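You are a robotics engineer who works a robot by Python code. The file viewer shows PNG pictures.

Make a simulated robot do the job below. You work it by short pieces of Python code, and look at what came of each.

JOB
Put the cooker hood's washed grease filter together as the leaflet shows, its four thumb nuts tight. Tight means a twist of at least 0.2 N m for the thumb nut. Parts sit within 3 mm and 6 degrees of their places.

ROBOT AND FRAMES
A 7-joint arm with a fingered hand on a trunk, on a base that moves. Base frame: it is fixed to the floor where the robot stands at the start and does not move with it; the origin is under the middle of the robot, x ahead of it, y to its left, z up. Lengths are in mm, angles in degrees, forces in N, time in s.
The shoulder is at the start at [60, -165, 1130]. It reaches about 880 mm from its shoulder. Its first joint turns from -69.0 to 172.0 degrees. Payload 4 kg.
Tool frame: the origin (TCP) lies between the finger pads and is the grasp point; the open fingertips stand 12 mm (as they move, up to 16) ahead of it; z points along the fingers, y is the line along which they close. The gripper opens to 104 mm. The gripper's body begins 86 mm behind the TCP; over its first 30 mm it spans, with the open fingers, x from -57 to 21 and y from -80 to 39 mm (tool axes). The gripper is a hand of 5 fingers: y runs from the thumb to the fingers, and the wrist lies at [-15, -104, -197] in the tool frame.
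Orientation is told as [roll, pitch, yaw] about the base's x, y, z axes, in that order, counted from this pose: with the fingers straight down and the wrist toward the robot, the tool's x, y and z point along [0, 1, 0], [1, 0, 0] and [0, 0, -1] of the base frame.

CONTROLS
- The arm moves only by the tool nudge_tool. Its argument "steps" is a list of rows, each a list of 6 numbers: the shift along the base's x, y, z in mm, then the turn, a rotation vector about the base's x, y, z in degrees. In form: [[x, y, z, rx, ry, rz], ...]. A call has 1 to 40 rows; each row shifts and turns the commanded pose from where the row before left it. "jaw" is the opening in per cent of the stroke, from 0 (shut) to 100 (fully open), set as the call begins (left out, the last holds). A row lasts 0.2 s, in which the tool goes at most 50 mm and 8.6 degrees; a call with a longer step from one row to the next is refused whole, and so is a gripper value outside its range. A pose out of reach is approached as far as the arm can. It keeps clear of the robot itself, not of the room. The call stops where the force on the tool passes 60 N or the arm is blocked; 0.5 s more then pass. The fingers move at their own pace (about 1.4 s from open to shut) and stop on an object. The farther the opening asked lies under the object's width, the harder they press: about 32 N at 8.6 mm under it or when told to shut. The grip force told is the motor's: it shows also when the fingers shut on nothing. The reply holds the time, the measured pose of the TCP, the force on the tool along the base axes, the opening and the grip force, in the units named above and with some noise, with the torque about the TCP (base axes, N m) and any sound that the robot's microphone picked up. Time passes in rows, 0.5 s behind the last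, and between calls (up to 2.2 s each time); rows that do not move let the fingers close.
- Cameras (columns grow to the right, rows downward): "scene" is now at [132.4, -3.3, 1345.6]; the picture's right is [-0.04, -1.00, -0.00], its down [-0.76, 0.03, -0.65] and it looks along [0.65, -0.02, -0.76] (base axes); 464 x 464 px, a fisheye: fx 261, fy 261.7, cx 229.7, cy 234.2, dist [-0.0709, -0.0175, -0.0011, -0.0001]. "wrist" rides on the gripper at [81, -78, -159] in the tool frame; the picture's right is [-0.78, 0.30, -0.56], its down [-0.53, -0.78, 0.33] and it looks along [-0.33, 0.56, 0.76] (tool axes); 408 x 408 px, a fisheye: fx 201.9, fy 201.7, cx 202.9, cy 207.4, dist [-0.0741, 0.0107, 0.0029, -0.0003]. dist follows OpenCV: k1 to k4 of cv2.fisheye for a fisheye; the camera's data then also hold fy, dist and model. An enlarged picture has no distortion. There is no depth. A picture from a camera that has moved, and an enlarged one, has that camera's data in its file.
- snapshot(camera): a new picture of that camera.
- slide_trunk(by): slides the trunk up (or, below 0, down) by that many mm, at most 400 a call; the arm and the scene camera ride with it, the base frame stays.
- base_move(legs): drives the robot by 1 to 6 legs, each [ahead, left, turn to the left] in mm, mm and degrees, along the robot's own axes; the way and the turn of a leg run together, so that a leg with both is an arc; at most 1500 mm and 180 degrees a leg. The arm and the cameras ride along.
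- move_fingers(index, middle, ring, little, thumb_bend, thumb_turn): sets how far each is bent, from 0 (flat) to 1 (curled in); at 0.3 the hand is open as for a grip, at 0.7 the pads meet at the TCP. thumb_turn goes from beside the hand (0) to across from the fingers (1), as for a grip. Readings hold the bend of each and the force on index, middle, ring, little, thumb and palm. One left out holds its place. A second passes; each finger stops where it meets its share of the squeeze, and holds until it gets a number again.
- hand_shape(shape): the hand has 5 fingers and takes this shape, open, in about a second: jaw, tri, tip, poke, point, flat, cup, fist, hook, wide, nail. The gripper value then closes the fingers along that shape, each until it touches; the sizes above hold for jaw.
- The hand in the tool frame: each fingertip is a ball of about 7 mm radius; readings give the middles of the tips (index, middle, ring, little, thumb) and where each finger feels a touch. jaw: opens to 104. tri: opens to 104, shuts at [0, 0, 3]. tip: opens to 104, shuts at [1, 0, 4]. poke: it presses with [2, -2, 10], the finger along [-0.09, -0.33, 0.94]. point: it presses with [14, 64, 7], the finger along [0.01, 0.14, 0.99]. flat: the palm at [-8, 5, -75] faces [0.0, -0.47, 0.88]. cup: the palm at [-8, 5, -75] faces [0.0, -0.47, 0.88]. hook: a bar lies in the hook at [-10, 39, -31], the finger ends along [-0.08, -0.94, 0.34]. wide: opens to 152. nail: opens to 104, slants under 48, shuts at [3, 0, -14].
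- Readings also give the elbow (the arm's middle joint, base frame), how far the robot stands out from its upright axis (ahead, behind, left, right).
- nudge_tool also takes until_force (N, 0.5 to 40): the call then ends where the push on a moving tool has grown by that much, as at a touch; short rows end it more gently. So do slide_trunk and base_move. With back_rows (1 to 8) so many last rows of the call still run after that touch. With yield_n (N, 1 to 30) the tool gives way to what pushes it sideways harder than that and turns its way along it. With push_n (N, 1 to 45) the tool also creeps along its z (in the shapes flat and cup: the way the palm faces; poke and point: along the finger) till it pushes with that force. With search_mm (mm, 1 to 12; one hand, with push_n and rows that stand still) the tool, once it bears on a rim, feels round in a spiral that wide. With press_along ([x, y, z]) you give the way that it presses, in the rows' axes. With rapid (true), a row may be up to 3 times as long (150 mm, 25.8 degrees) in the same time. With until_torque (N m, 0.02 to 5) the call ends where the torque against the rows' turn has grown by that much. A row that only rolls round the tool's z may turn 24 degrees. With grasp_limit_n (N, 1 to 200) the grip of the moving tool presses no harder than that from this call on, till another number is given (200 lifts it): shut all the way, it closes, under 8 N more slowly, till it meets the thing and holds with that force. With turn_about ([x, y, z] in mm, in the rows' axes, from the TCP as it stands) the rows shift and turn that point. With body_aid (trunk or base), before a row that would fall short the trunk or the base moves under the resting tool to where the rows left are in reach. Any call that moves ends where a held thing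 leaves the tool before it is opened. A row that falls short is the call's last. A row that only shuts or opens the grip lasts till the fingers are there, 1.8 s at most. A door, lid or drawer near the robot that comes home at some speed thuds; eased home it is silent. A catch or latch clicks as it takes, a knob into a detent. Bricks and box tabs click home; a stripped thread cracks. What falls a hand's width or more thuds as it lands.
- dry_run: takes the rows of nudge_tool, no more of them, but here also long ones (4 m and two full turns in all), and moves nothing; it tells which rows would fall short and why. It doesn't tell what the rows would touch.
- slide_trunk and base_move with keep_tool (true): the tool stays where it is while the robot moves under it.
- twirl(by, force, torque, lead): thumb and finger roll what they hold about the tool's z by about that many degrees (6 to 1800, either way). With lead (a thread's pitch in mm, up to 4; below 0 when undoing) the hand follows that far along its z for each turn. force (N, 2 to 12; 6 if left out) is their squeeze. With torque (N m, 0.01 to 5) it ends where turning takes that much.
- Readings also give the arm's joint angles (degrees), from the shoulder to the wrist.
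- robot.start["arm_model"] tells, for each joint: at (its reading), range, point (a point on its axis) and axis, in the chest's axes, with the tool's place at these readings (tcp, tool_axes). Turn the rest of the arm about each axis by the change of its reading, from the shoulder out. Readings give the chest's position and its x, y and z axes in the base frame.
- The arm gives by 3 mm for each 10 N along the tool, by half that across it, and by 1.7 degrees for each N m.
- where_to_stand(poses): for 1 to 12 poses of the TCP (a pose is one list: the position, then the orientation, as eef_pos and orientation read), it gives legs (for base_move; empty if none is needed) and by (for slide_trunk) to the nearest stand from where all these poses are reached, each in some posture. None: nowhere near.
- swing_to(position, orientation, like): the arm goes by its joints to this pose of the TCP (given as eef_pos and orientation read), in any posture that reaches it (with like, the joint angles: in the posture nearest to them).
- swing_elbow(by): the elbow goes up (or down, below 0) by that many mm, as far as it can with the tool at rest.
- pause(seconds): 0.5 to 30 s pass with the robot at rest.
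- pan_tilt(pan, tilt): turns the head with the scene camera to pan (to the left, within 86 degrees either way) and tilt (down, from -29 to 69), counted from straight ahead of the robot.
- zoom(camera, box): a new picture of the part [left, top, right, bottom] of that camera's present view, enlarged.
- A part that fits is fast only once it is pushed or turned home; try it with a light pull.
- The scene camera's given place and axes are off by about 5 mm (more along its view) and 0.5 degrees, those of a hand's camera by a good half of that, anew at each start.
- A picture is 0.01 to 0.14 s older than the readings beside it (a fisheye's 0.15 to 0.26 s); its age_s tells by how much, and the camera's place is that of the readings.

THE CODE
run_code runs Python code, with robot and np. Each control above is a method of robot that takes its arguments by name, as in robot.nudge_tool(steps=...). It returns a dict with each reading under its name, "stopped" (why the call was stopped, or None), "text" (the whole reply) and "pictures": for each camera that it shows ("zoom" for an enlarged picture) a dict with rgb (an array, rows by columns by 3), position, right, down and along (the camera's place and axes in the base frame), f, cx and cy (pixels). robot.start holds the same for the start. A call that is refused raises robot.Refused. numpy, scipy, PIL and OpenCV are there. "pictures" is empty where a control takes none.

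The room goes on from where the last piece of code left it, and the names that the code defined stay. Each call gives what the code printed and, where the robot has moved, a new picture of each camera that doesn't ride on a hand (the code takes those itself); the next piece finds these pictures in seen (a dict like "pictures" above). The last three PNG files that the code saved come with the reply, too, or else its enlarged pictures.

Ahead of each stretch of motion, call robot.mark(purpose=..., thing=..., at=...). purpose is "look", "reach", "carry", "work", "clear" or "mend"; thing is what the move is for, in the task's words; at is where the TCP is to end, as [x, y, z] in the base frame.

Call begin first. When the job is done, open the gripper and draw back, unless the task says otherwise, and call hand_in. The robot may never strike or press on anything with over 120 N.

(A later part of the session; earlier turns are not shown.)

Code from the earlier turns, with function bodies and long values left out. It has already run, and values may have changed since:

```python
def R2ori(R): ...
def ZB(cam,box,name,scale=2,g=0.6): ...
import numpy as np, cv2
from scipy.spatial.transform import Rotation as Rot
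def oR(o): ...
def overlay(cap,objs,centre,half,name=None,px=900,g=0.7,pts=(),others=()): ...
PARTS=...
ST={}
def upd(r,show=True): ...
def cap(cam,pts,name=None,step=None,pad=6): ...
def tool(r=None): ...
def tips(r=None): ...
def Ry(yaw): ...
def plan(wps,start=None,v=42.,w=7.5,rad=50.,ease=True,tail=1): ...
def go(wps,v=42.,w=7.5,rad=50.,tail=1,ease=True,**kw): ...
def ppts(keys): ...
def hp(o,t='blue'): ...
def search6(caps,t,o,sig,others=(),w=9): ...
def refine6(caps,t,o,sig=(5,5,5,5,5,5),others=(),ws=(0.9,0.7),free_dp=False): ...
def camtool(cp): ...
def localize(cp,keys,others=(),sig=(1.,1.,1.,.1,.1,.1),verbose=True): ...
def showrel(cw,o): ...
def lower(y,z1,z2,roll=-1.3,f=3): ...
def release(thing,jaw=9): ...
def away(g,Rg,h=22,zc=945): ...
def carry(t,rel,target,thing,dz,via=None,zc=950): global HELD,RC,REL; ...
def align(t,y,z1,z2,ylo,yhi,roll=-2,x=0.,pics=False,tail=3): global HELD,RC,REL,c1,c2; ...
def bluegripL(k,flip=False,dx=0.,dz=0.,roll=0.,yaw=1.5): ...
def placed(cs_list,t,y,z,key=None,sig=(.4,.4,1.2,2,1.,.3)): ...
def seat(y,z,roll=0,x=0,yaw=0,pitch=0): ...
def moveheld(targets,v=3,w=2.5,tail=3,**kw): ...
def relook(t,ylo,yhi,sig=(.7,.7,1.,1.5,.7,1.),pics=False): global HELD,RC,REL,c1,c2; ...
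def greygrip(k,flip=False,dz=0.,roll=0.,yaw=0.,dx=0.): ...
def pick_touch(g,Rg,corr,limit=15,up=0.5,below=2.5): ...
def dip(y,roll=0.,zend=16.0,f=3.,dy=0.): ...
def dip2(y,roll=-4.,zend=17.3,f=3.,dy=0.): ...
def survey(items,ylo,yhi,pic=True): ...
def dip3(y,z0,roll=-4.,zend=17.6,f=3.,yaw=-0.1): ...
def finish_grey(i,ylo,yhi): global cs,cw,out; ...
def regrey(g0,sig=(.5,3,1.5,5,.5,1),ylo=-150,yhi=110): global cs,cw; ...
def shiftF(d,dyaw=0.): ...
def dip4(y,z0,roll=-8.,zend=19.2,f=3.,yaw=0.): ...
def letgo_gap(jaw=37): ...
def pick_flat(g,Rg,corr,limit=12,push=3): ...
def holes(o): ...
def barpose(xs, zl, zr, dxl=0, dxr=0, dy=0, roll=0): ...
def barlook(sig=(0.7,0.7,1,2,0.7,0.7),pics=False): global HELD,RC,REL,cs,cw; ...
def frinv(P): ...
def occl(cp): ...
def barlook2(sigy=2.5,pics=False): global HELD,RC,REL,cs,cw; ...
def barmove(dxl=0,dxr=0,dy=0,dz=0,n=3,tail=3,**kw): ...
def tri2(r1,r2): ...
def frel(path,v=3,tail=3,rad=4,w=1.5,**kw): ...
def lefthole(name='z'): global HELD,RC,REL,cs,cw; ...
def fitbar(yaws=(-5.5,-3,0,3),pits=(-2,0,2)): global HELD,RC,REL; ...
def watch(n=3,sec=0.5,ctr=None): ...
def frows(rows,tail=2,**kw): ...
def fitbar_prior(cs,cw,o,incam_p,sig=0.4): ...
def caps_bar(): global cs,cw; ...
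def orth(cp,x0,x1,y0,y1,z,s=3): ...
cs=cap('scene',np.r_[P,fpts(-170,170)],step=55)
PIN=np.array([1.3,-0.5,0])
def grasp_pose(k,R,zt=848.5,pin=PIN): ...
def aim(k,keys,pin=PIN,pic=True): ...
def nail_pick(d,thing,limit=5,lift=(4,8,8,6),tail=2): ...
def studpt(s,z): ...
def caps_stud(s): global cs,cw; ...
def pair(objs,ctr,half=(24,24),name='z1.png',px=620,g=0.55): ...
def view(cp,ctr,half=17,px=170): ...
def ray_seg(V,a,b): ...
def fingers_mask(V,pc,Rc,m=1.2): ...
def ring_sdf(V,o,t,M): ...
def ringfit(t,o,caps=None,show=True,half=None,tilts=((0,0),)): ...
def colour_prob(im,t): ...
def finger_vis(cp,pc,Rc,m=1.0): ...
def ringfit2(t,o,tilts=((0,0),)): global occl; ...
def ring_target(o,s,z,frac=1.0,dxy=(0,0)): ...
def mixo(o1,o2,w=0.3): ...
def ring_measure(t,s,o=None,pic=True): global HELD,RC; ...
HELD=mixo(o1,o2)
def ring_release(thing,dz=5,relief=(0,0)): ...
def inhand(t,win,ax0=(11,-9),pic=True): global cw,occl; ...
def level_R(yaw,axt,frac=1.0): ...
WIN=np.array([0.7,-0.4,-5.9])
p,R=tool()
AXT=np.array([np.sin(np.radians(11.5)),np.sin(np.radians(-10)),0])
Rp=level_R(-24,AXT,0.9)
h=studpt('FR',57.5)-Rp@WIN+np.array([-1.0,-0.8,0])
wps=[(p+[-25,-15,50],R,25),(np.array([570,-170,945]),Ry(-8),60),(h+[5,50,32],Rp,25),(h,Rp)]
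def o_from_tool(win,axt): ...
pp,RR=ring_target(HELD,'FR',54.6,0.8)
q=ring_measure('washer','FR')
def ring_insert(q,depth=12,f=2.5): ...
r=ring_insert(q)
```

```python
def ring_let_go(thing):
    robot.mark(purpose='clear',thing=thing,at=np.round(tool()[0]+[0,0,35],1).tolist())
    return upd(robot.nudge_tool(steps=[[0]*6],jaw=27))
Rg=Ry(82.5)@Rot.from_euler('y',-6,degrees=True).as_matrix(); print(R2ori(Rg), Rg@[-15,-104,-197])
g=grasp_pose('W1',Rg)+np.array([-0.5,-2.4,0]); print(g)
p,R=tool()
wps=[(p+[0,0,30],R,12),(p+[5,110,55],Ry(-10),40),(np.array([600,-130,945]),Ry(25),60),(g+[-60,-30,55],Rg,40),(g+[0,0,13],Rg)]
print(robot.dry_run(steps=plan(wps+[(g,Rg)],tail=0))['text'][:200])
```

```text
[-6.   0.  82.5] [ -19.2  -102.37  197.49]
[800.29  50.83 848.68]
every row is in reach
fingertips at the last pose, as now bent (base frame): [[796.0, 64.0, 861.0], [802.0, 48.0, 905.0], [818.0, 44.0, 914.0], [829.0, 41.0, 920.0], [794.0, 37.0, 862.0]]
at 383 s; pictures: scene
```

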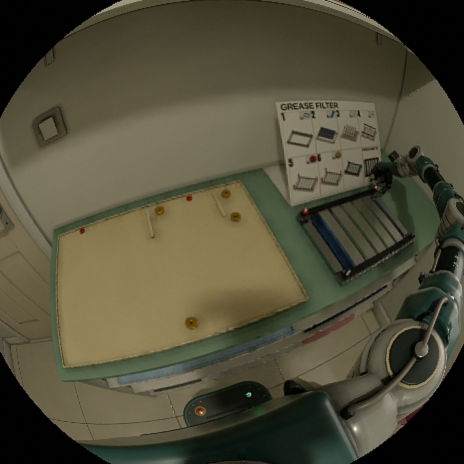

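```python
ring_let_go('red washer')
robot.mark(purpose='reach',thing='red washer',at=np.round(g,1).tolist())
r=go(wps,v=40,tail=2)
d,cw=aim('W1',['W1','N4','N2','N3'])
ZB('scene',[355,168,395,208],'z2.png',1,g=0.55)
ZB('scene',[150,120,260,230],'z3.png',2,g=0.55)
```

```text
t 384.6 stop: None | pos [532.9, -487.7, 887.1] [10.4, 5.3, -23.2] F [1.2, -0.6, 0.1] T [0.04, 0.01, 0.0] gap 28.3 0.0 ff [0.1, 0.0, 0.1, 0.0, 0.0, 0.1] q [ 71.  78. -82.  40. 120. -55. -29.]
    {'mean force': [0.28, 0.13, 0.14], "joints allow a turn about the tool's z of": [100.0, -10.0]}
t 390.1 stop: None | pos [801.0, 50.6, 861.2] [-5.9, -0.1, 82.3] F [0.1, 0.3, 0.6] T [0.01, -0.04, -0.02] gap 28.3 0.0 ff [0.0, 0.0, 0.1, 0.1, 0.0, 0.0] q [ 76.  30. -80.  50. 114. -68. -80.]
    {'mean force': [0.13, 0.1, 0.08], "joints allow a turn about the tool's z of": [50.0, -20.0]}
loc wrist shift [-1.54  3.84  0.94] rot [ 0.09  0.04 -0.01] n 117 / 163 med 0.18
tool by camera [799.89  54.2  862.39] reading [801.   50.6 861.2] part in tool [ 1.72 -1.37  5.82] to go [  0.91  -0.94 -13.71]
at 390 s; pictures: scene, z1.png, z2.png, z3.png
```

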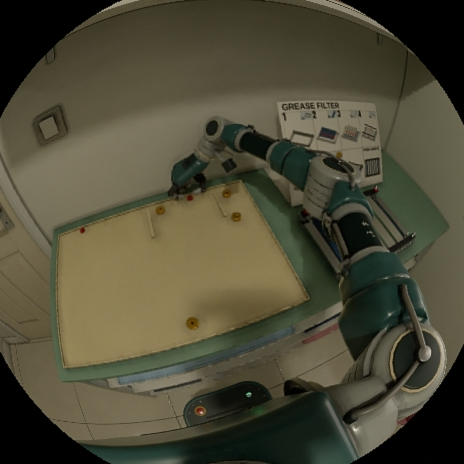

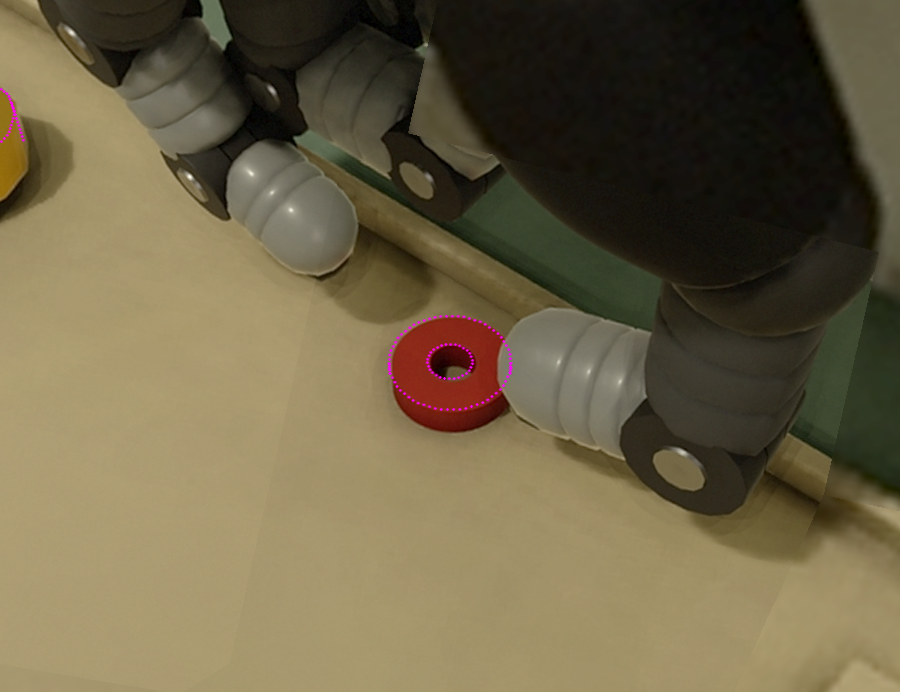

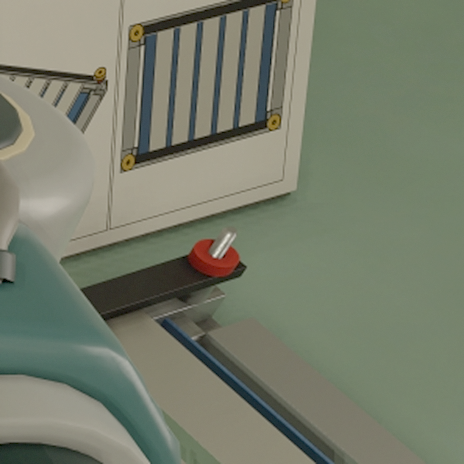

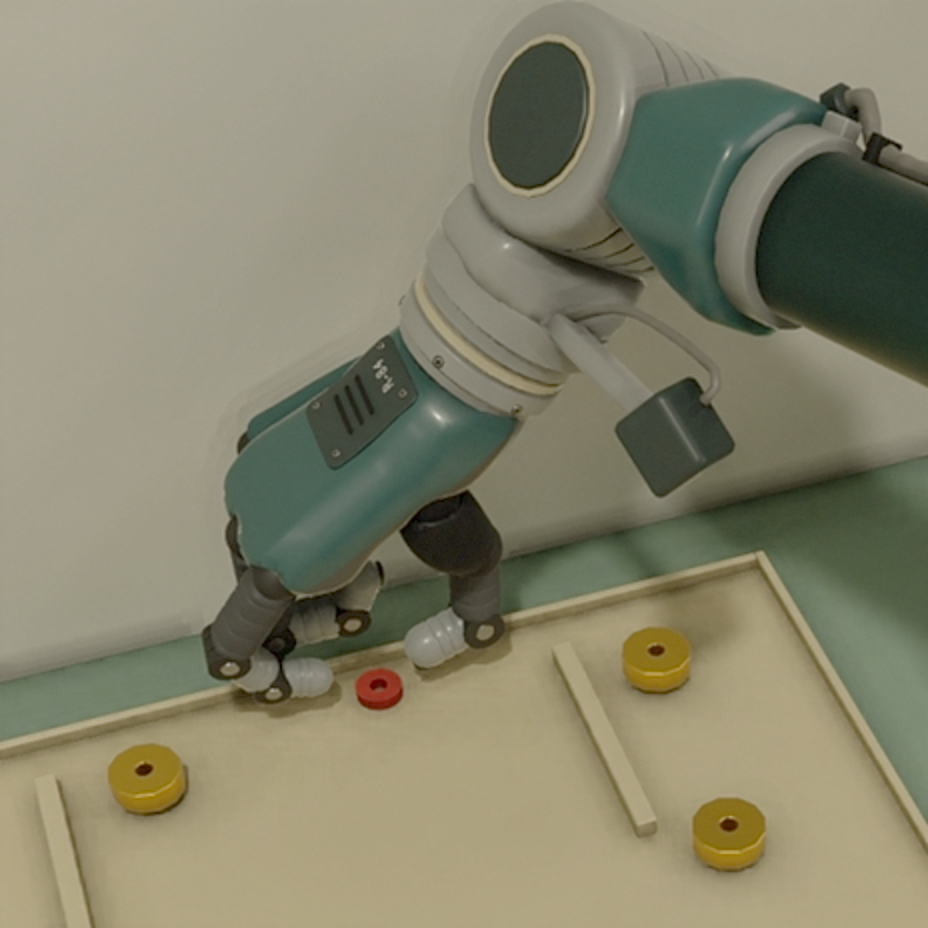

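```python
d2=d.copy(); d2[0]=0.5
ok=nail_pick(d2,'red washer'); print(ok)
ZB('wrist',[172,200,228,256],'z1.png',2,g=0.5)
```

```text
t 392.1 stop: stopped in row 7: the force on the tool changed by as much as was asked; the commanded pose now lies on the row's line, as far along as the tool got | pos [800.8, 50.4, 848.3] [-5.9, -0.3, 82.5] F [-0.6, -0.3, 1.4] T [0.02, 0.0, 0.01] gap 27.9 0.0 ff [1.5, 0.1, 0.0, 0.0, 0.0, 0.0] q [ 75.  29. -80.  48. 114. -68. -82.]
    {'touch': [[6.9, 17.2, -6.5], None, None, None, None], "joints allow a turn about the tool's z of": [50.0, -20.0], 'stopped in row 7': "the force on the tool changed by as much as was asked; the commanded pose now lies on the row's line, as far along as the tool got"}
[2.0, 20.8, -14.0] [2.0, -21.6, -15.3] [[6.9, 17.2, -6.5], None, None, None, None]
t 393.9 stop: None | pos [800.3, 50.2, 848.3] [-6.0, -0.3, 82.4] F [0.5, -1.6, 2.8] T [0.01, -0.03, -0.02] gap 11.8 4.8 ff [6.1, 0.0, 0.0, 0.1, 4.9, 0.0] q [ 74.  29. -80.  48. 114. -68. -82.]
    {'mean force': [0.01, -0.13, 2.71], 'touch': [[3.5, 8.6, -10.2], None, None, None, [-0.8, -10.6, -8.3]], "joints allow a turn about the tool's z of": [50.0, -20.0]}
[2.8, 12.5, -14.2] [2.8, -15.5, -15.8] [[3.5, 8.6, -10.2], None, None, None, [-0.8, -10.6, -8.3]]
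t 395.6 stop: None | pos [798.8, 51.6, 873.3] [-5.9, -0.2, 82.4] F [0.2, -0.4, -0.8] T [0.01, -0.02, -0.01] gap 11.4 3.2 ff [2.7, 0.0, 0.1, 0.0, 2.8, 0.0] q [ 76.  30. -79.  50. 113. -70. -79.]
    {'mean force': [0.2, 0.1, -0.18], 'touch': [[1.5, 7.2, -9.7], None, None, None, [0.4, -10.0, -8.2]], "joints allow a turn about the tool's z of": [210.0, -20.0]}
[3.4, 11.5, -12.8] [2.8, -15.5, -15.8] [[1.5, 7.2, -9.7], None, None, None, [0.4, -10.0, -8.2]]
True
at 396 s; pictures: scene, z1.png
```

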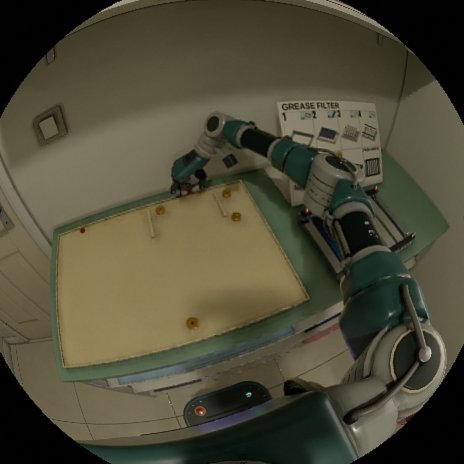

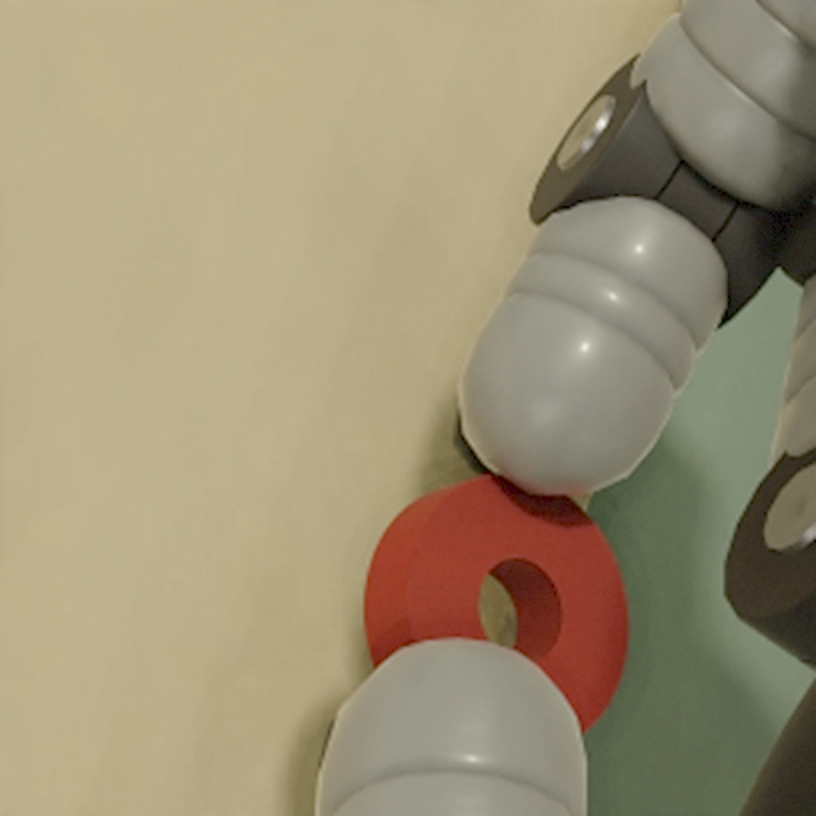

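```python
def inhand2(t,win,axt,keys):
    global cw,cs
    p,R=tool(); P=np.r_[[p+R@[a,b,-10] for a in(-16,16) for b in(-16,16)],ppts(keys)]
    cw=cap('wrist',P,step=70); cs=cap('scene',P,step=55)
    localize(cw,keys,sig=(2,2,2,.1,.1,.1)); localize(cs,keys)
    pc,Rc=camtool(cw); ax=Rc@axt
    o=np.r_[pc+Rc@win,-np.degrees(np.arcsin(ax[1])),np.degrees(np.arctan2(ax[0],ax[2])),0]
    o1,o2=ringfit2(t,o); om=mixo(o1,o2,0.15); pair([(t,o2)],o2[:3],half=(19,19) if t=='washer' else(26,26))
    return Rc.T@(om[:3]-pc), oR(om)[:,2]@Rc
def axv(a,b): v=np.array([np.sin(np.radians(a)),np.sin(np.radians(b)),0]); v[2]=-np.sqrt(1-v@v); return v
win,axt=inhand2('washer',WIN,axv(0,-8),['N4','N2','N3'])
p,R=tool()
for yaw in(30,40,50):
    Rp=level_R(yaw,axt,0.9); h=studpt('NL',57)-Rp@win
    wps=[(p+[-30,-8,45],R,25),(np.array([580,-70,945]),Ry(65),60),(h+[45,10,32],Rp,25),(h,Rp),(h-[0,0,18],Rp)]
    print(yaw,R2ori(Rp),robot.dry_run(steps=plan(wps,tail=0))['text'][:150])
```

```text
loc wrist shift [-1.9   1.35 -0.62] rot [0.1  0.11 0.04] n 135 / 138 med 0.18
loc scene shift [-0.32  0.29 -0.07] rot [ 0.01  0.02 -0.  ] n 144 / 144 med 0.15
silh [296.23 414.44  27.84] axis in frame [-7.2 -2.4] axis in tool [ 1.2 -2. ] in tool [ 0.08 -0.66 -6.8 ]
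edge [296.36 414.32  27.84] axis in frame [-3.3 -2. ] axis in tool [-2.7 -1.6] in tool [-0.05 -0.78 -6.79]
0.133 (array([0.28, 0.18, 0.3 , 2.15, 1.56, 0.01]), [(15, 28, 0.04), (16, 28, 0.03)])
30 [-1.92  1.51 29.97] every row is in reach
fingertips at the last pose, as now bent (base frame): [[382.0, -151.0, 897.0], [375.0, -167.0, 938.0], [381.0, -182.0, 946.0], 
40 [-1.92  1.51 39.97] every row is in reach
fingertips at the last pose, as now bent (base frame): [[380.0, -150.0, 897.0], [376.0, -167.0, 939.0], [384.0, -181.0, 946.0], 
50 [-1.92  1.51 49.97] every row is in reach
fingertips at the last pose, as now bent (base frame): [[378.0, -148.0, 897.0], [377.0, -166.0, 939.0], [388.0, -178.0, 946.0],
at 396 s; pictures: scene, z1.png
```

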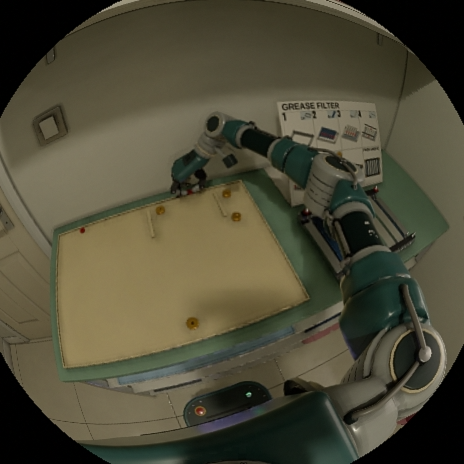

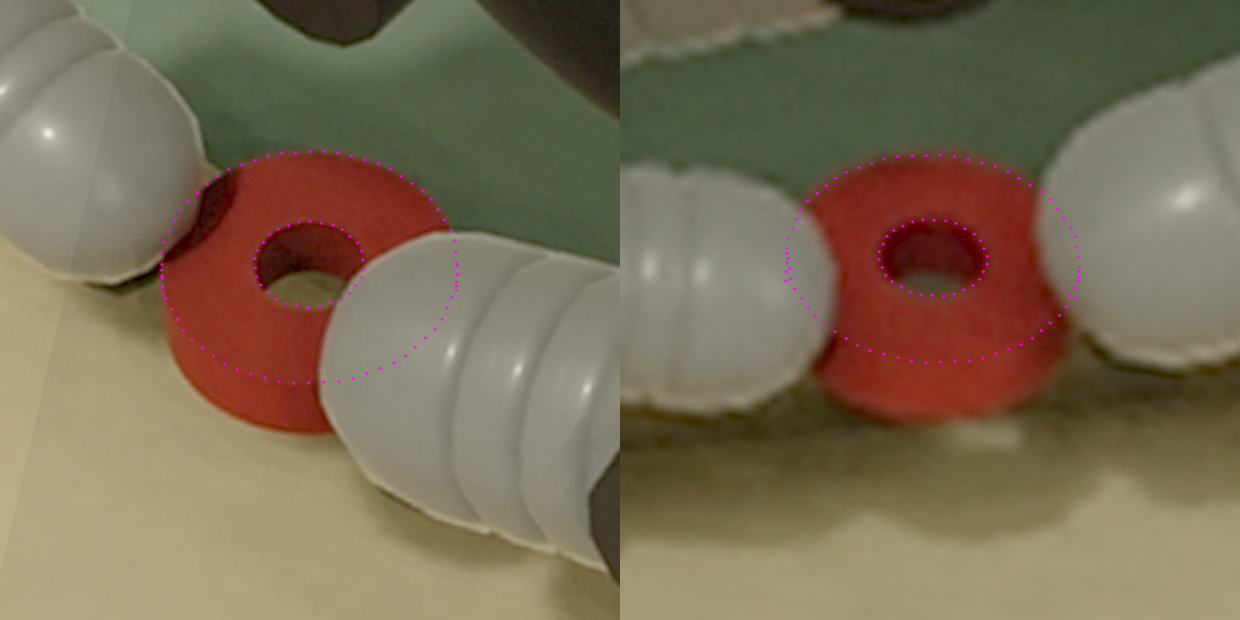

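```python
Rp=level_R(40,axv(1,-3),0.9); h=studpt('NL',57.5)-Rp@win+np.array([-1.2,-1.0,0])
wps=[(p+[-30,-8,45],R,25),(np.array([580,-70,945]),Ry(65),60),(h+[45,10,32],Rp,25),(h,Rp)]
robot.mark(purpose='carry',thing='red washer',at=np.round(h-[0,0,17],1).tolist())
r=go(wps,v=36,tail=3); print(r['fingertips'][0],r['fingertips'][4],r.get('touch'))
q=ring_measure('washer','NL',o_from_tool(win,axv(3,-4)))
```

```text
t 400.3 stop: None | pos [371.4, -159.9, 902.6] [1.1, 2.7, 40.0] F [0.0, -1.1, -1.3] T [-0.01, -0.01, -0.01] gap 11.0 5.0 ff [5.0, 0.0, 0.0, 0.0, 5.0, 0.0] q [ 71. 118. -92. 124. 118. -48. -58.]
    {'mean force': [-0.03, -0.02, 0.09], 'touch': [[0.4, 6.9, -8.1], None, None, None, [-1.0, -9.5, -5.9]], "joints allow a turn about the tool's z of": [30.0, -160.0]}
[3.4, 11.5, -12.8] [3.1, -15.0, -13.6] [[0.4, 6.9, -8.1], None, None, None, [-1.0, -9.5, -5.9]]
loc wrist shift [-0.29  0.52 -0.16] rot [ 0.04 -0.02 -0.04] n 187 / 202 med 0.09
loc scene shift [ 1.1   0.11 -0.37] rot [-0.02  0.06  0.02] n 199 / 228 med 0.16
silh [-100.2   148.32   57.16] axis in frame [-3.9  0.9] axis in tool [ 4.6 -4.9] in tool [-0.17 -1.22 -6.83]
edge [-100.15  148.29   57.02] axis in frame [-0.2 -1.7] axis in tool [ 0.1 -4.4] in tool [-0.24 -1.2  -6.69]
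0.097 (array([0.21, 0.22, 0.3 , 2.  , 2.1 , 0.01]), [(16, 28, 0.06), (16, 28, 0.07)])
off stud (dx,dy) and z [ 2.19 -1.44 57.06]
at 400 s; pictures: scene, z1.png
```

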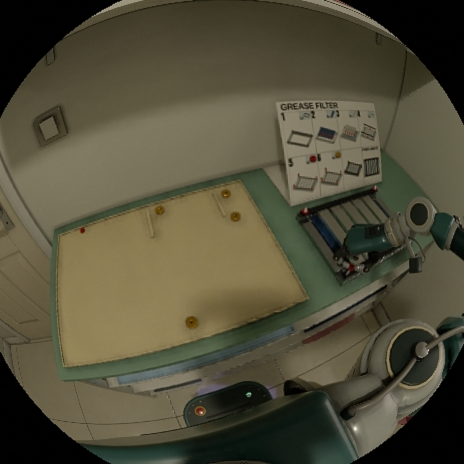

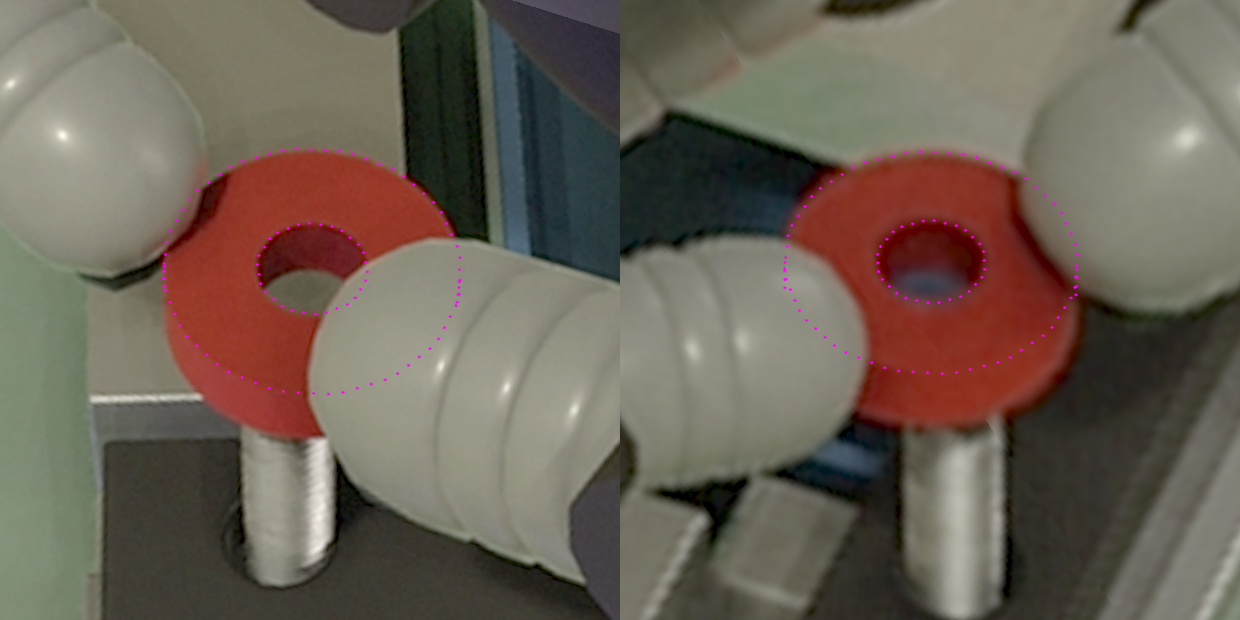

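```python
frows([(-q[0]*0.6,-q[1]*0.6,-1.2),(-q[0]*0.4,-q[1]*0.4,-1.5)],tail=3)
q=ring_measure('washer','NL')
```

```text
t 401.3 stop: None | pos [368.9, -159.6, 900.1] [1.1, 2.7, 40.0] F [0.4, -0.4, 0.2] T [0.03, 0.03, 0.01] gap 11.0 4.7 ff [5.1, 0.0, 0.1, 0.0, 5.0, 0.0] q [ 71. 119. -92. 124. 118. -48. -58.]
    {'mean force': [0.16, -0.1, -0.3], 'touch': [[0.4, 6.8, -8.2], None, None, None, [-0.8, -9.4, -7.1]], "joints allow a turn about the tool's z of": [30.0, -160.0]}
loc wrist shift [ 2.2   0.7  -0.13] rot [-0.01  0.03  0.03] n 202 / 237 med 0.11
loc scene shift [ 1.04  0.02 -0.45] rot [-0.    0.06  0.03] n 189 / 217 med 0.15
silh [-101.24  149.82   54.12] axis in frame [-6.   0.1] axis in tool [ 5.7 -6.9] in tool [-0.72 -0.77 -6.17]
edge [-101.23  149.64   53.98] axis in frame [-1.  -0.7] axis in tool [ 1.4 -4.1] in tool [-0.85 -0.89 -6.03]
0.098 (array([0.21, 0.21, 0.3 , 1.99, 2.15, 0.01]), [(15, 28, 0.07), (17, 28, 0.06)])
off stud (dx,dy) and z [ 1.11 -0.05 54.02]
at 401 s; pictures: scene, z1.png
```

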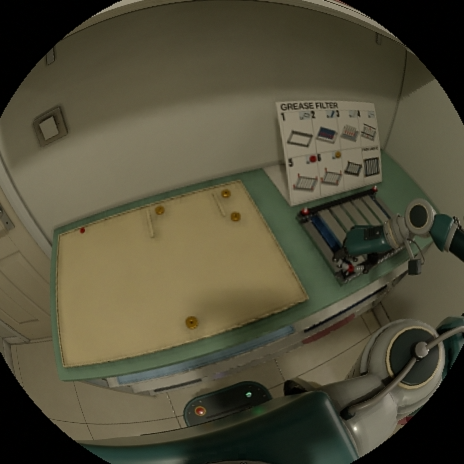

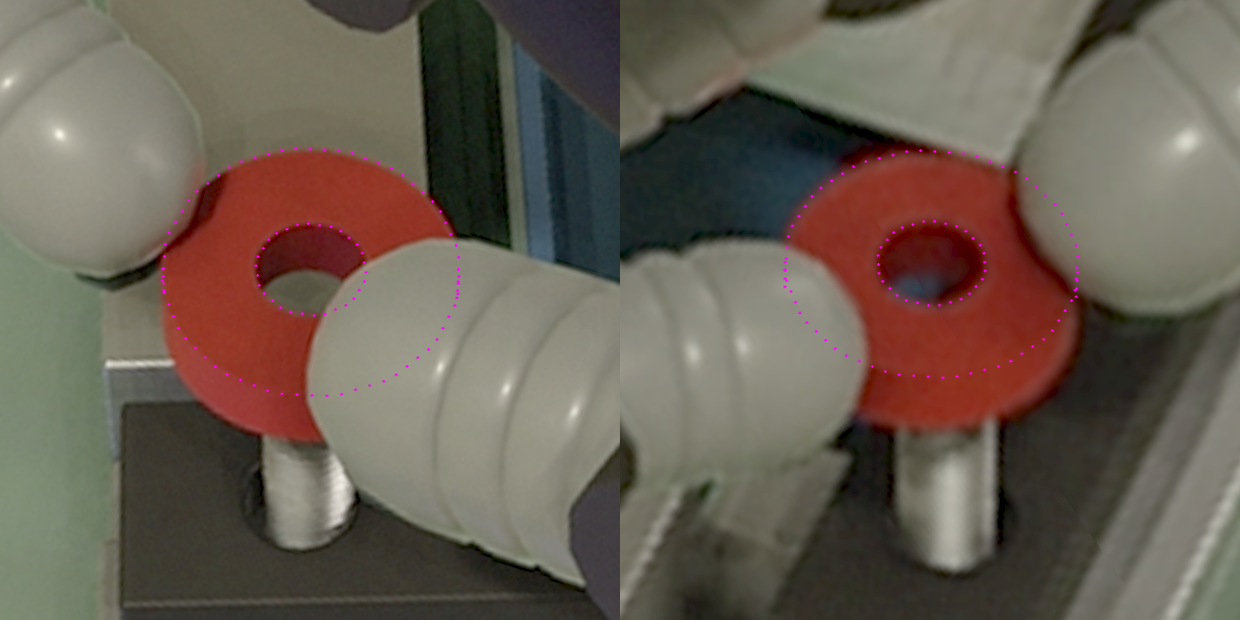

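```python
r=ring_insert(q)
ZB('wrist',[172,200,228,256],'z1.png',2,g=0.5)
```

```text
t 403.6 stop: None | pos [368.7, -158.7, 885.3] [0.6, 2.6, 40.0] F [-0.1, 0.1, 0.0] T [0.01, -0.03, -0.03] gap 10.9 4.7 ff [4.9, 0.1, 0.0, 0.0, 5.1, 0.0] q [ 71. 118. -95. 124. 118. -45. -60.]
    {'mean force': [-0.12, -0.06, 0.03], 'touch': [[-0.5, 7.4, -8.3], None, None, None, [-0.3, -10.6, -7.1]], "joints allow a turn about the tool's z of": [30.0, -160.0]}
at 404 s; pictures: scene, z1.png
```

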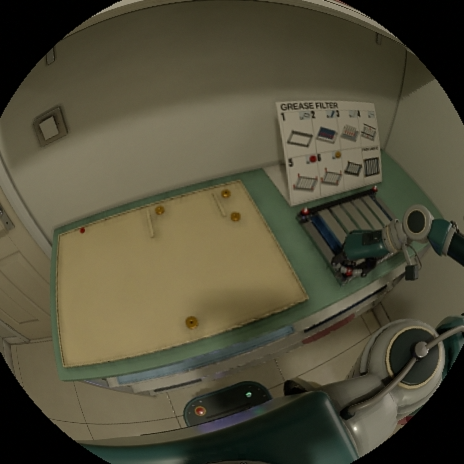

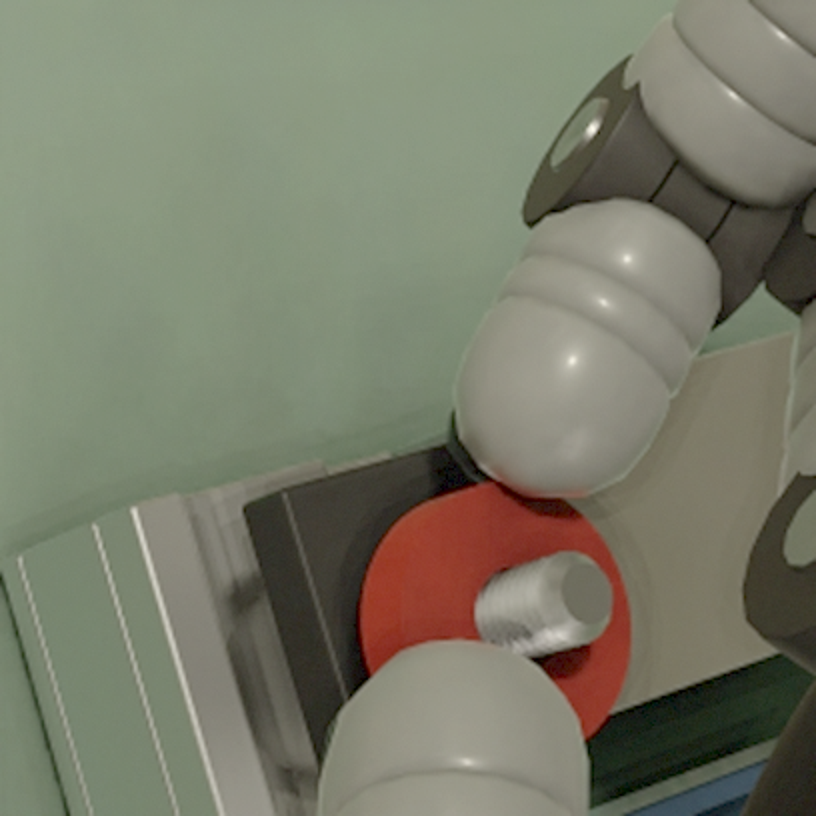

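```python
ring_let_go('red washer')
p,R=tool()
Rg=Ry(22); w4=PARTS['W4'][1]
g=w4[:3]+[0,0,4.54+6.1]-Rg@np.array([0.3,57,2.3])+np.array([0,-2.5,0]); print(g)
w1=[(p+[0,0,30],R,12),(p+[35,20,55],Ry(42))]
w2=[(np.array([570,40,950]),Ry(40),70),(g+[-45,-45,60],Rg,40),(g+[0,0,6],Rg)]
rows1=plan(w1,tail=0)
print(robot.dry_run(steps=rows1+plan(w2,start=w1[-1][:2],tail=0)+[[0,0,-8,0,0,0]])['text'][:200])
upd(robot.nudge_tool(steps=rows1))
robot.mark(purpose='reach',thing='red washer',at=np.round(g,1).tolist())
r=go(w2,tail=3,jaw=100)
P=np.r_[ppts(['W4']),tips()[[0]]]
cs=cap('scene',np.r_[P,ppts(['N1','N4'])],step=55); localize(cs,['W4','N1','N4'])
cw=cap('wrist',np.r_[P,ppts(['N1','N4'])],step=70); localize(cw,['W4','N1','N4'],sig=(2,2,2,.1,.1,.1))
pc,Rc=camtool(cw); tipc=pc+Rc@np.array(ST['fingertips'][0]); print('tip',tipc,'washer',w4[:3],ST['fingertips'][0])
bw,bs=pair([PARTS['W4']],w4[:3]+[0,0,10],half=(25,25))
ZB('scene',[325,245,365,285],'z2.png',1,g=0.55)
```

```text
t 405.1 stop: None | pos [368.8, -158.7, 885.4] [0.6, 2.6, 40.0] F [-0.1, 0.2, -0.5] T [0.0, 0.01, 0.02] gap 26.7 0.1 ff [0.0, 0.0, 0.0, 0.1, 0.0, 0.0] q [ 71. 118. -95. 124. 118. -45. -60.]
    {'mean force': [-0.04, 0.07, 0.18], "joints allow a turn about the tool's z of": [30.0, -160.0]}
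[802.62 370.56 869.36]
every row is in reach
fingertips at the last pose, as now bent (base frame): [[821.0, 380.0, 882.0], [802.0, 360.0, 917.0], [804.0, 343.0, 925.0], [810.0, 333.0, 932.0], [781.0, 364.0, 884.0]]
t 406.5 stop: None | pos [403.9, -138.2, 941.3] [0.1, 0.2, 41.9] F [0.6, 0.1, -0.1] T [0.01, 0.01, 0.0] gap 26.7 0.1 ff [0.0, 0.0, 0.0, 0.1, 0.0, 0.0] q [ 74. 116. -85. 126. 119. -51. -52.]
    {"joints allow a turn about the tool's z of": [50.0, -160.0]}
t 411.6 stop: None | pos [801.8, 369.8, 876.0] [0.2, -0.1, 22.1] F [0.3, 0.3, 0.7] T [0.04, 0.0, 0.03] gap 97.9 0.0 ff [0.1, 0.0, 0.0, 0.0, 0.1, 0.0] q [ 75.   1. -83.  66.  50. -60.  41.]
    {'mean force': [-0.07, 0.08, -0.32], "joints allow a turn about the tool's z of": [60.0, -60.0]}
loc scene shift [-0.19  0.03 -0.05] rot [-0.01  0.   -0.  ] n 48 / 51 med 0.18
loc wrist shift [-1.76  0.81 -0.08] rot [-0.01 -0.02  0.07] n 61 / 65 med 0.15
tip [852.49 392.02 874.68] washer [855.36 394.69 856.42] [-0.1, 57.0, 2.0]
at 414 s; pictures: scene, z1.png, z2.png
```

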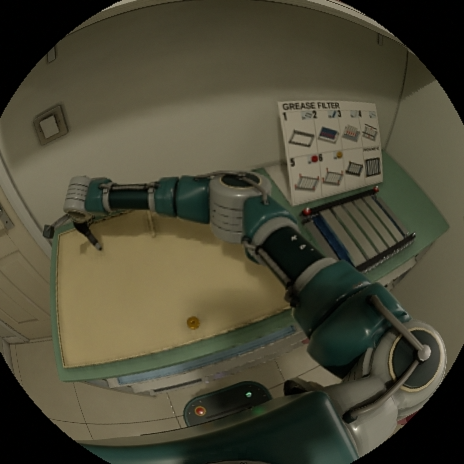

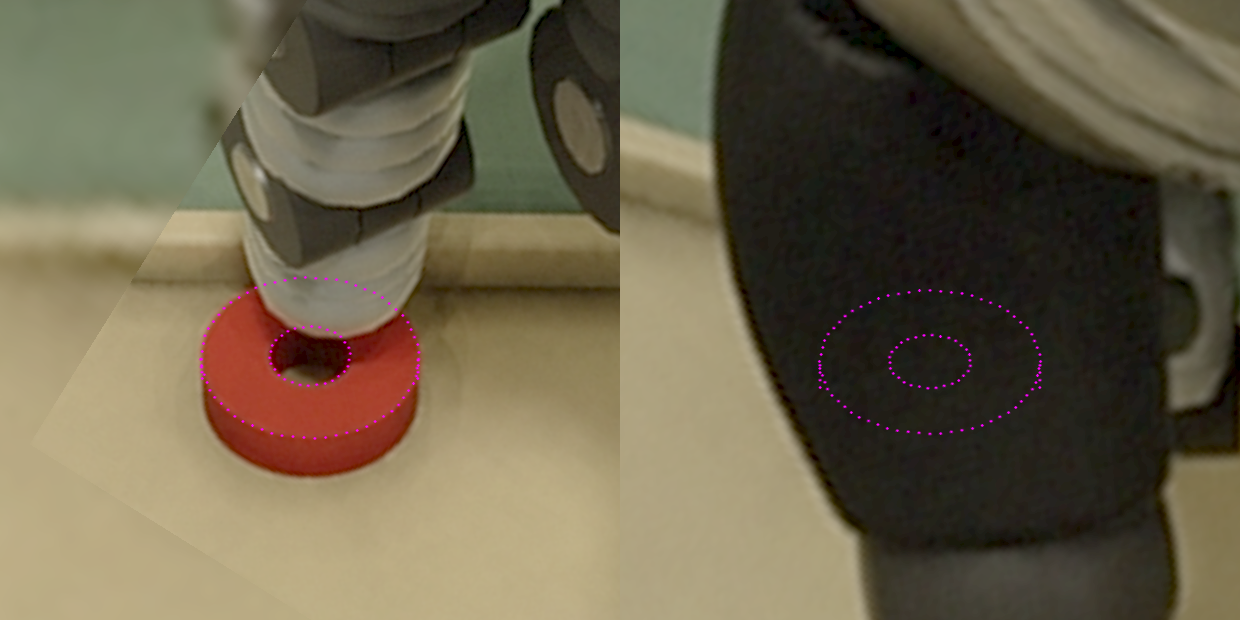

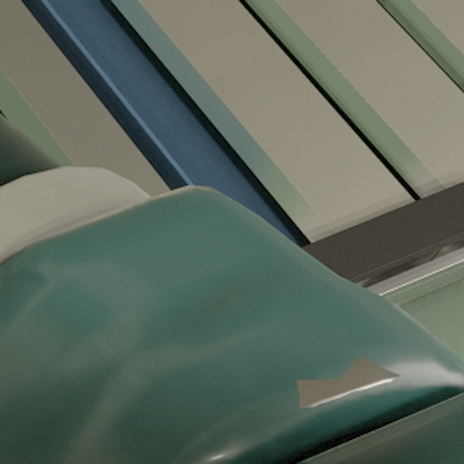

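```python
rows=[[1.6,1.4,-1.5,0,0,0],[1.3,1.1,-2,0,0,0]]+[[0,0,-1.5,0,0,0]]*6
r=upd(robot.nudge_tool(steps=rows,until_force=2.5))
dd=np.array([-0.97,-0.24,0])
robot.mark(purpose='work',thing='red washer',at=np.round(tool()[0]+dd*38,1).tolist())
rows=[[0]*6]*2+[np.r_[dd*s,0,0,0].tolist() for s in(1.5,3,5,7,8,7,4.5,2)]+[[0]*6]*2
r=upd(robot.nudge_tool(steps=rows,push_n=3))
print(r['fingertips'][0])
ZB('wrist',[160,150,240,230],'z1.png',2,g=0.55)
```

```text
t 417.5 stop: stopped in row 8: the force on the tool changed by as much as was asked; the commanded pose now lies on the row's line, as far along as the tool got | pos [805.8, 372.0, 867.2] [0.2, -0.2, 22.1] F [-0.5, -0.6, 2.2] T [0.05, -0.12, -0.01] gap 96.9 0.0 ff [1.7, 0.0, 0.0, 0.0, 0.0, 0.0] q [ 74.  -0. -83.  63.  50. -58.  40.]
    {'touch': [[-0.4, 59.0, 8.1], None, None, None, None], "joints allow a turn about the tool's z of": [60.0, -60.0], 'stopped in row 8': "the force on the tool changed by as much as was asked; the commanded pose now lies on the row's line, as far along as the tool got"}
t 420.1 stop: None | pos [769.5, 364.2, 870.5] [0.2, -0.5, 22.2] F [1.3, 0.9, 2.3] T [0.08, -0.18, 0.01] gap 95.8 0.1 ff [3.6, 0.0, 0.0, 0.0, 0.1, 0.1] q [ 73.   5. -83.  76.  46. -63.  47.]
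    {'mean force': [0.53, 0.33, 3.44], 'touch': [[-0.8, 52.1, 8.8], None, None, None, None], "joints allow a turn about the tool's z of": [80.0, -80.0]}
[0.8, 49.5, 4.0]
at 420 s; pictures: scene, z1.png
```

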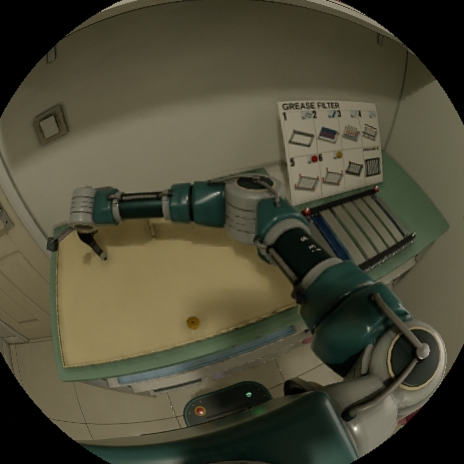

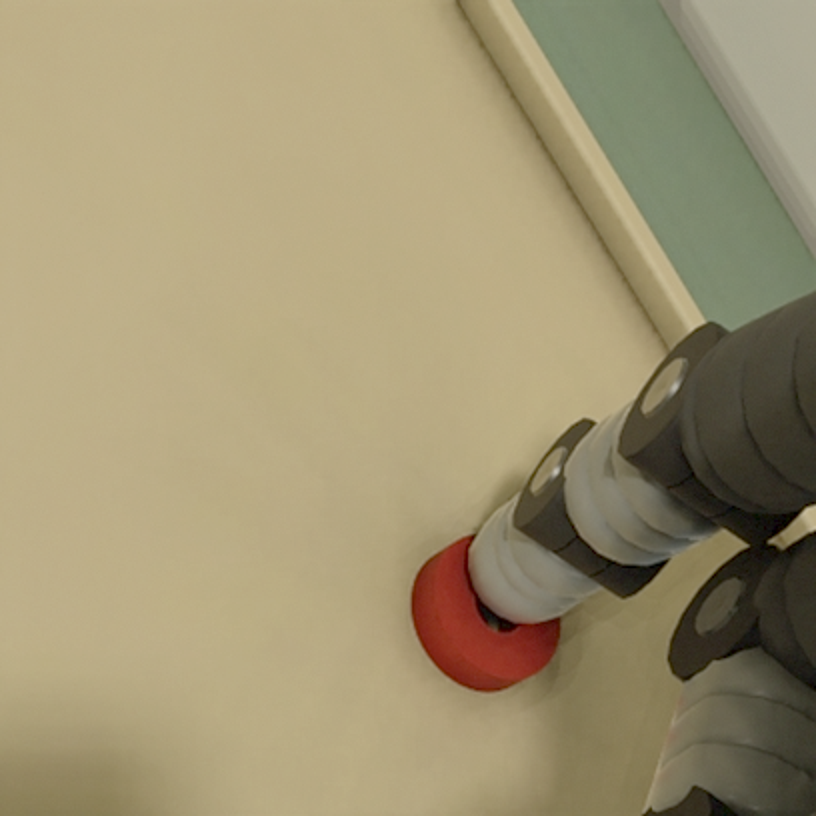

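```python
def find_on_tray(k,guess,keys):
    t,o=PARTS[k]; o=np.r_[guess[:2],856.42,0,0,o[5]]
    cw=cap('wrist',np.r_[hp(o,t),ppts(keys)],step=70); localize(cw,keys,sig=(2,2,2,.1,.1,.1))
    res=search6([cw],t,o,(3,3,.01,.01,.01,.01),w=8); res=refine6([cw],t,res[0],sig=(3,3,.01,.01,.01,.01 if t=='washer' else 10)); print(k,res[0],res[2])
    PARTS[k]=(t,res[0]); return cw
cw=find_on_tray('W4',tips()[0]+[-1,2,0],['N1','N4'])
Rg=Ry(24); g=grasp_pose('W4',Rg)+np.array([0.3,-1.8,0]); print(g)
robot.mark(purpose='reach',thing='red washer',at=np.round(g,1).tolist())
upd(robot.nudge_tool(steps=[[0,0,4,0,0,0],[0,0,8,0,0,0]]))
p,R=tool()
r=go([((p+g)/2*[1,1,0]+[0,0,882],Rg,10),(g+[0,0,15],Rg)],v=14,tail=3,jaw=27)
cw=find_on_tray('W4',PARTS['W4'][1],['N1','N4'])
d,cw=aim('W4',['W4','N1','N4'])
```

```text
loc wrist shift [-0.89 -1.23 -1.56] rot [-0.01 -0.02  0.02] n 36 / 48 med 0.24
W4 [818.34 380.68 856.42   0.     0.    20.06] [(5, 28, 0.07)]
[819.63 377.9  848.5 ]
t 423.3 stop: None | pos [769.1, 360.6, 879.9] [0.2, -0.4, 22.2] F [0.3, 0.5, 0.3] T [0.0, 0.01, -0.01] gap 92.1 0.0 ff [0.1, 0.1, 0.0, 0.0, 0.0, 0.0] q [ 74.   6. -83.  77.  47. -64.  46.]
    {"joints allow a turn about the tool's z of": [80.0, -80.0]}
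t 425.2 stop: None | pos [819.7, 379.0, 863.7] [-0.1, 0.1, 23.7] F [0.4, -0.1, 0.0] T [-0.02, -0.05, 0.0] gap 28.9 0.1 ff [0.0, 0.1, 0.0, 0.1, 0.0, 0.0] q [ 76.  -3. -86.  57.  54. -55.  36.]
    {'mean force': [0.19, 0.14, 0.04], "joints allow a turn about the tool's z of": [50.0, -50.0]}
loc wrist shift [-0.5  -1.73  0.18] rot [-0.01 -0.01  0.01] n 45 / 48 med 0.21
W4 [818.33 380.48 856.42   0.     0.01  20.06] [(12, 28, 0.26)]
loc wrist shift [-0.74 -0.63  0.58] rot [-0.01  0.    0.03] n 57 / 71 med 0.18
tool by camera [817.42 380.07 862.85] reading [819.7 379.  863.7] part in tool [0.01 1.03 6.43] to go [  1.86  -0.61 -14.35]
at 425 s; pictures: scene, z1.png
```

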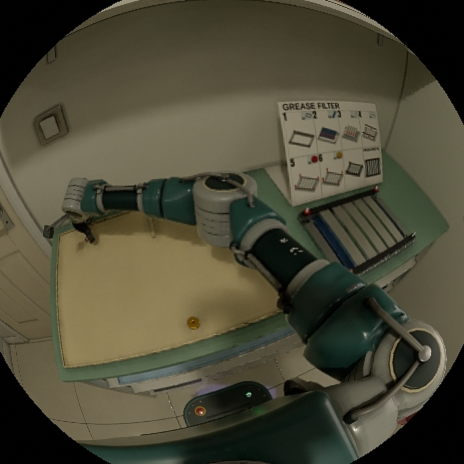

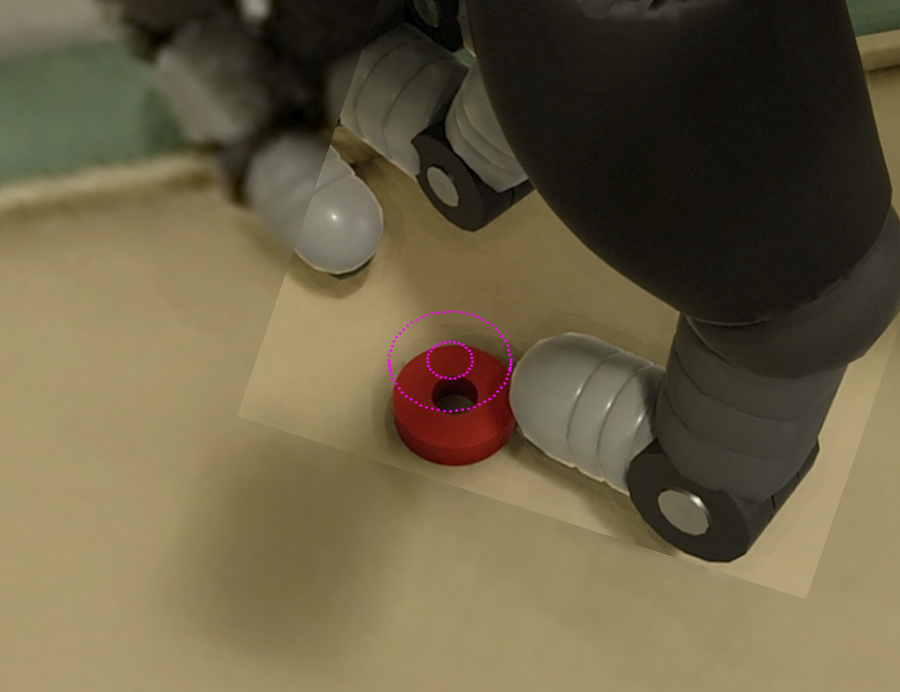

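```python
localize(cw,['N1','N4'],sig=(2,2,2,.1,.1,.1))
_,bw=overlay(cw,[],PARTS['W4'][1][:3]+[0,0,8],(65,50),'z1.png',900)
c,dv=bw((455,395)); X=c+dv*(860.96-c[2])/dv[2]; print(X)
o=np.r_[X[:2],856.42,0,0,0]; res=refine6([cw],'washer',o,sig=(3,3,.01,.01,.01,.01),ws=(1.5,.8)); print(res); PARTS['W4']=('washer',res[0])
pc,Rc=camtool(cw); print(pc,tool()[0])
g=np.r_[res[0][:2],856.4]-Rc@np.array([PIN[0],PIN[1],-7.9]); d=g-pc; print(d, Rc.T@(res[0][:3]-pc))
overlay(cw,[PARTS['W4']],PARTS['W4'][1][:3]+[0,0,8],(65,50),'z1.png',900)
```

```text
loc wrist shift [-0.57 -1.5   0.08] rot [-0.01  0.    0.01] n 47 / 48 med 0.14
[812.24 382.1  860.96]
(array([812.18, 381.49, 856.42,  -0.  ,  -0.  ,  -0.  ]), array([0.13, 0.13, 0.01, 0.01, 0.01, 0.01]), [(22, 28, 0.03)])
[817.6  379.21 862.35] [819.7 379.  863.7]
[ -4.47   1.27 -13.85] [ 4.26 -4.02  5.95]
at 425 s; pictures: z1.png
```

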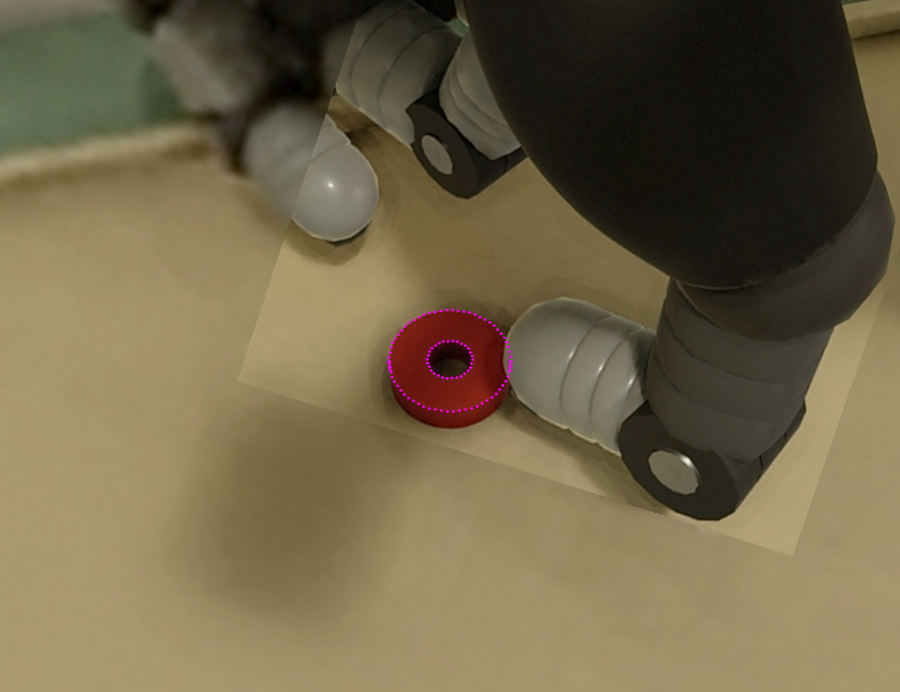

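```python
ok=nail_pick(np.array([-4.4,1.8,-14.5]),'red washer'); print(ok)
ZB('wrist',[172,200,228,256],'z1.png',2,g=0.5)
```

```text
t 427.5 stop: stopped in row 9: the force on the tool changed by as much as was asked; the commanded pose now lies on the row's line, as far along as the tool got | pos [816.6, 381.2, 848.2] [0.0, 0.0, 23.7] F [-0.1, -0.8, 2.2] T [0.03, -0.03, -0.03] gap 28.3 0.1 ff [2.2, 0.0, 0.0, 0.0, 0.0, 0.0] q [ 74.  -3. -86.  56.  53. -54.  37.]
    {'touch': [[6.4, 16.7, -6.8], None, None, None, None], "joints allow a turn about the tool's z of": [50.0, -50.0], 'stopped in row 9': "the force on the tool changed by as much as was asked; the commanded pose now lies on the row's line, as far along as the tool got"}
[2.2, 20.6, -14.1] [1.4, -22.2, -15.3] [[6.4, 16.7, -6.8], None, None, None, None]
t 429.2 stop: None | pos [814.1, 382.3, 847.9] [0.0, 0.0, 23.8] F [-0.1, 0.2, 3.2] T [0.0, -0.04, 0.02] gap 11.7 5.3 ff [8.8, 0.0, 0.1, 0.0, 6.6, 0.1] q [ 74.  -3. -86.  57.  53. -54.  37.]
    {'mean force': [0.23, 0.2, 3.35], 'touch': [[1.4, 8.9, -7.7], None, None, None, [2.4, -9.3, -10.2]], "joints allow a turn about the tool's z of": [50.0, -50.0]}
[2.9, 12.7, -12.5] [3.0, -14.9, -15.2] [[1.4, 8.9, -7.7], None, None, None, [2.4, -9.3, -10.2]]
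t 430.6 stop: None | pos [815.4, 382.2, 873.2] [-0.1, 0.1, 23.7] F [0.4, 0.2, -1.0] T [0.0, 0.0, 0.02] gap 10.6 4.9 ff [4.7, 0.0, 0.1, 0.0, 4.9, 0.1] q [ 76.  -3. -85.  59.  54. -57.  37.]
    {'mean force': [-0.47, -0.14, -0.03], 'touch': [[-1.1, 7.0, -7.5], None, None, None, [0.0, -10.1, -8.6]], "joints allow a turn about the tool's z of": [60.0, -50.0]}
[3.6, 12.1, -13.6] [2.5, -14.6, -14.4] [[-1.1, 7.0, -7.5], None, None, None, [0.0, -10.1, -8.6]]
True
at 431 s; pictures: scene, z1.png
```

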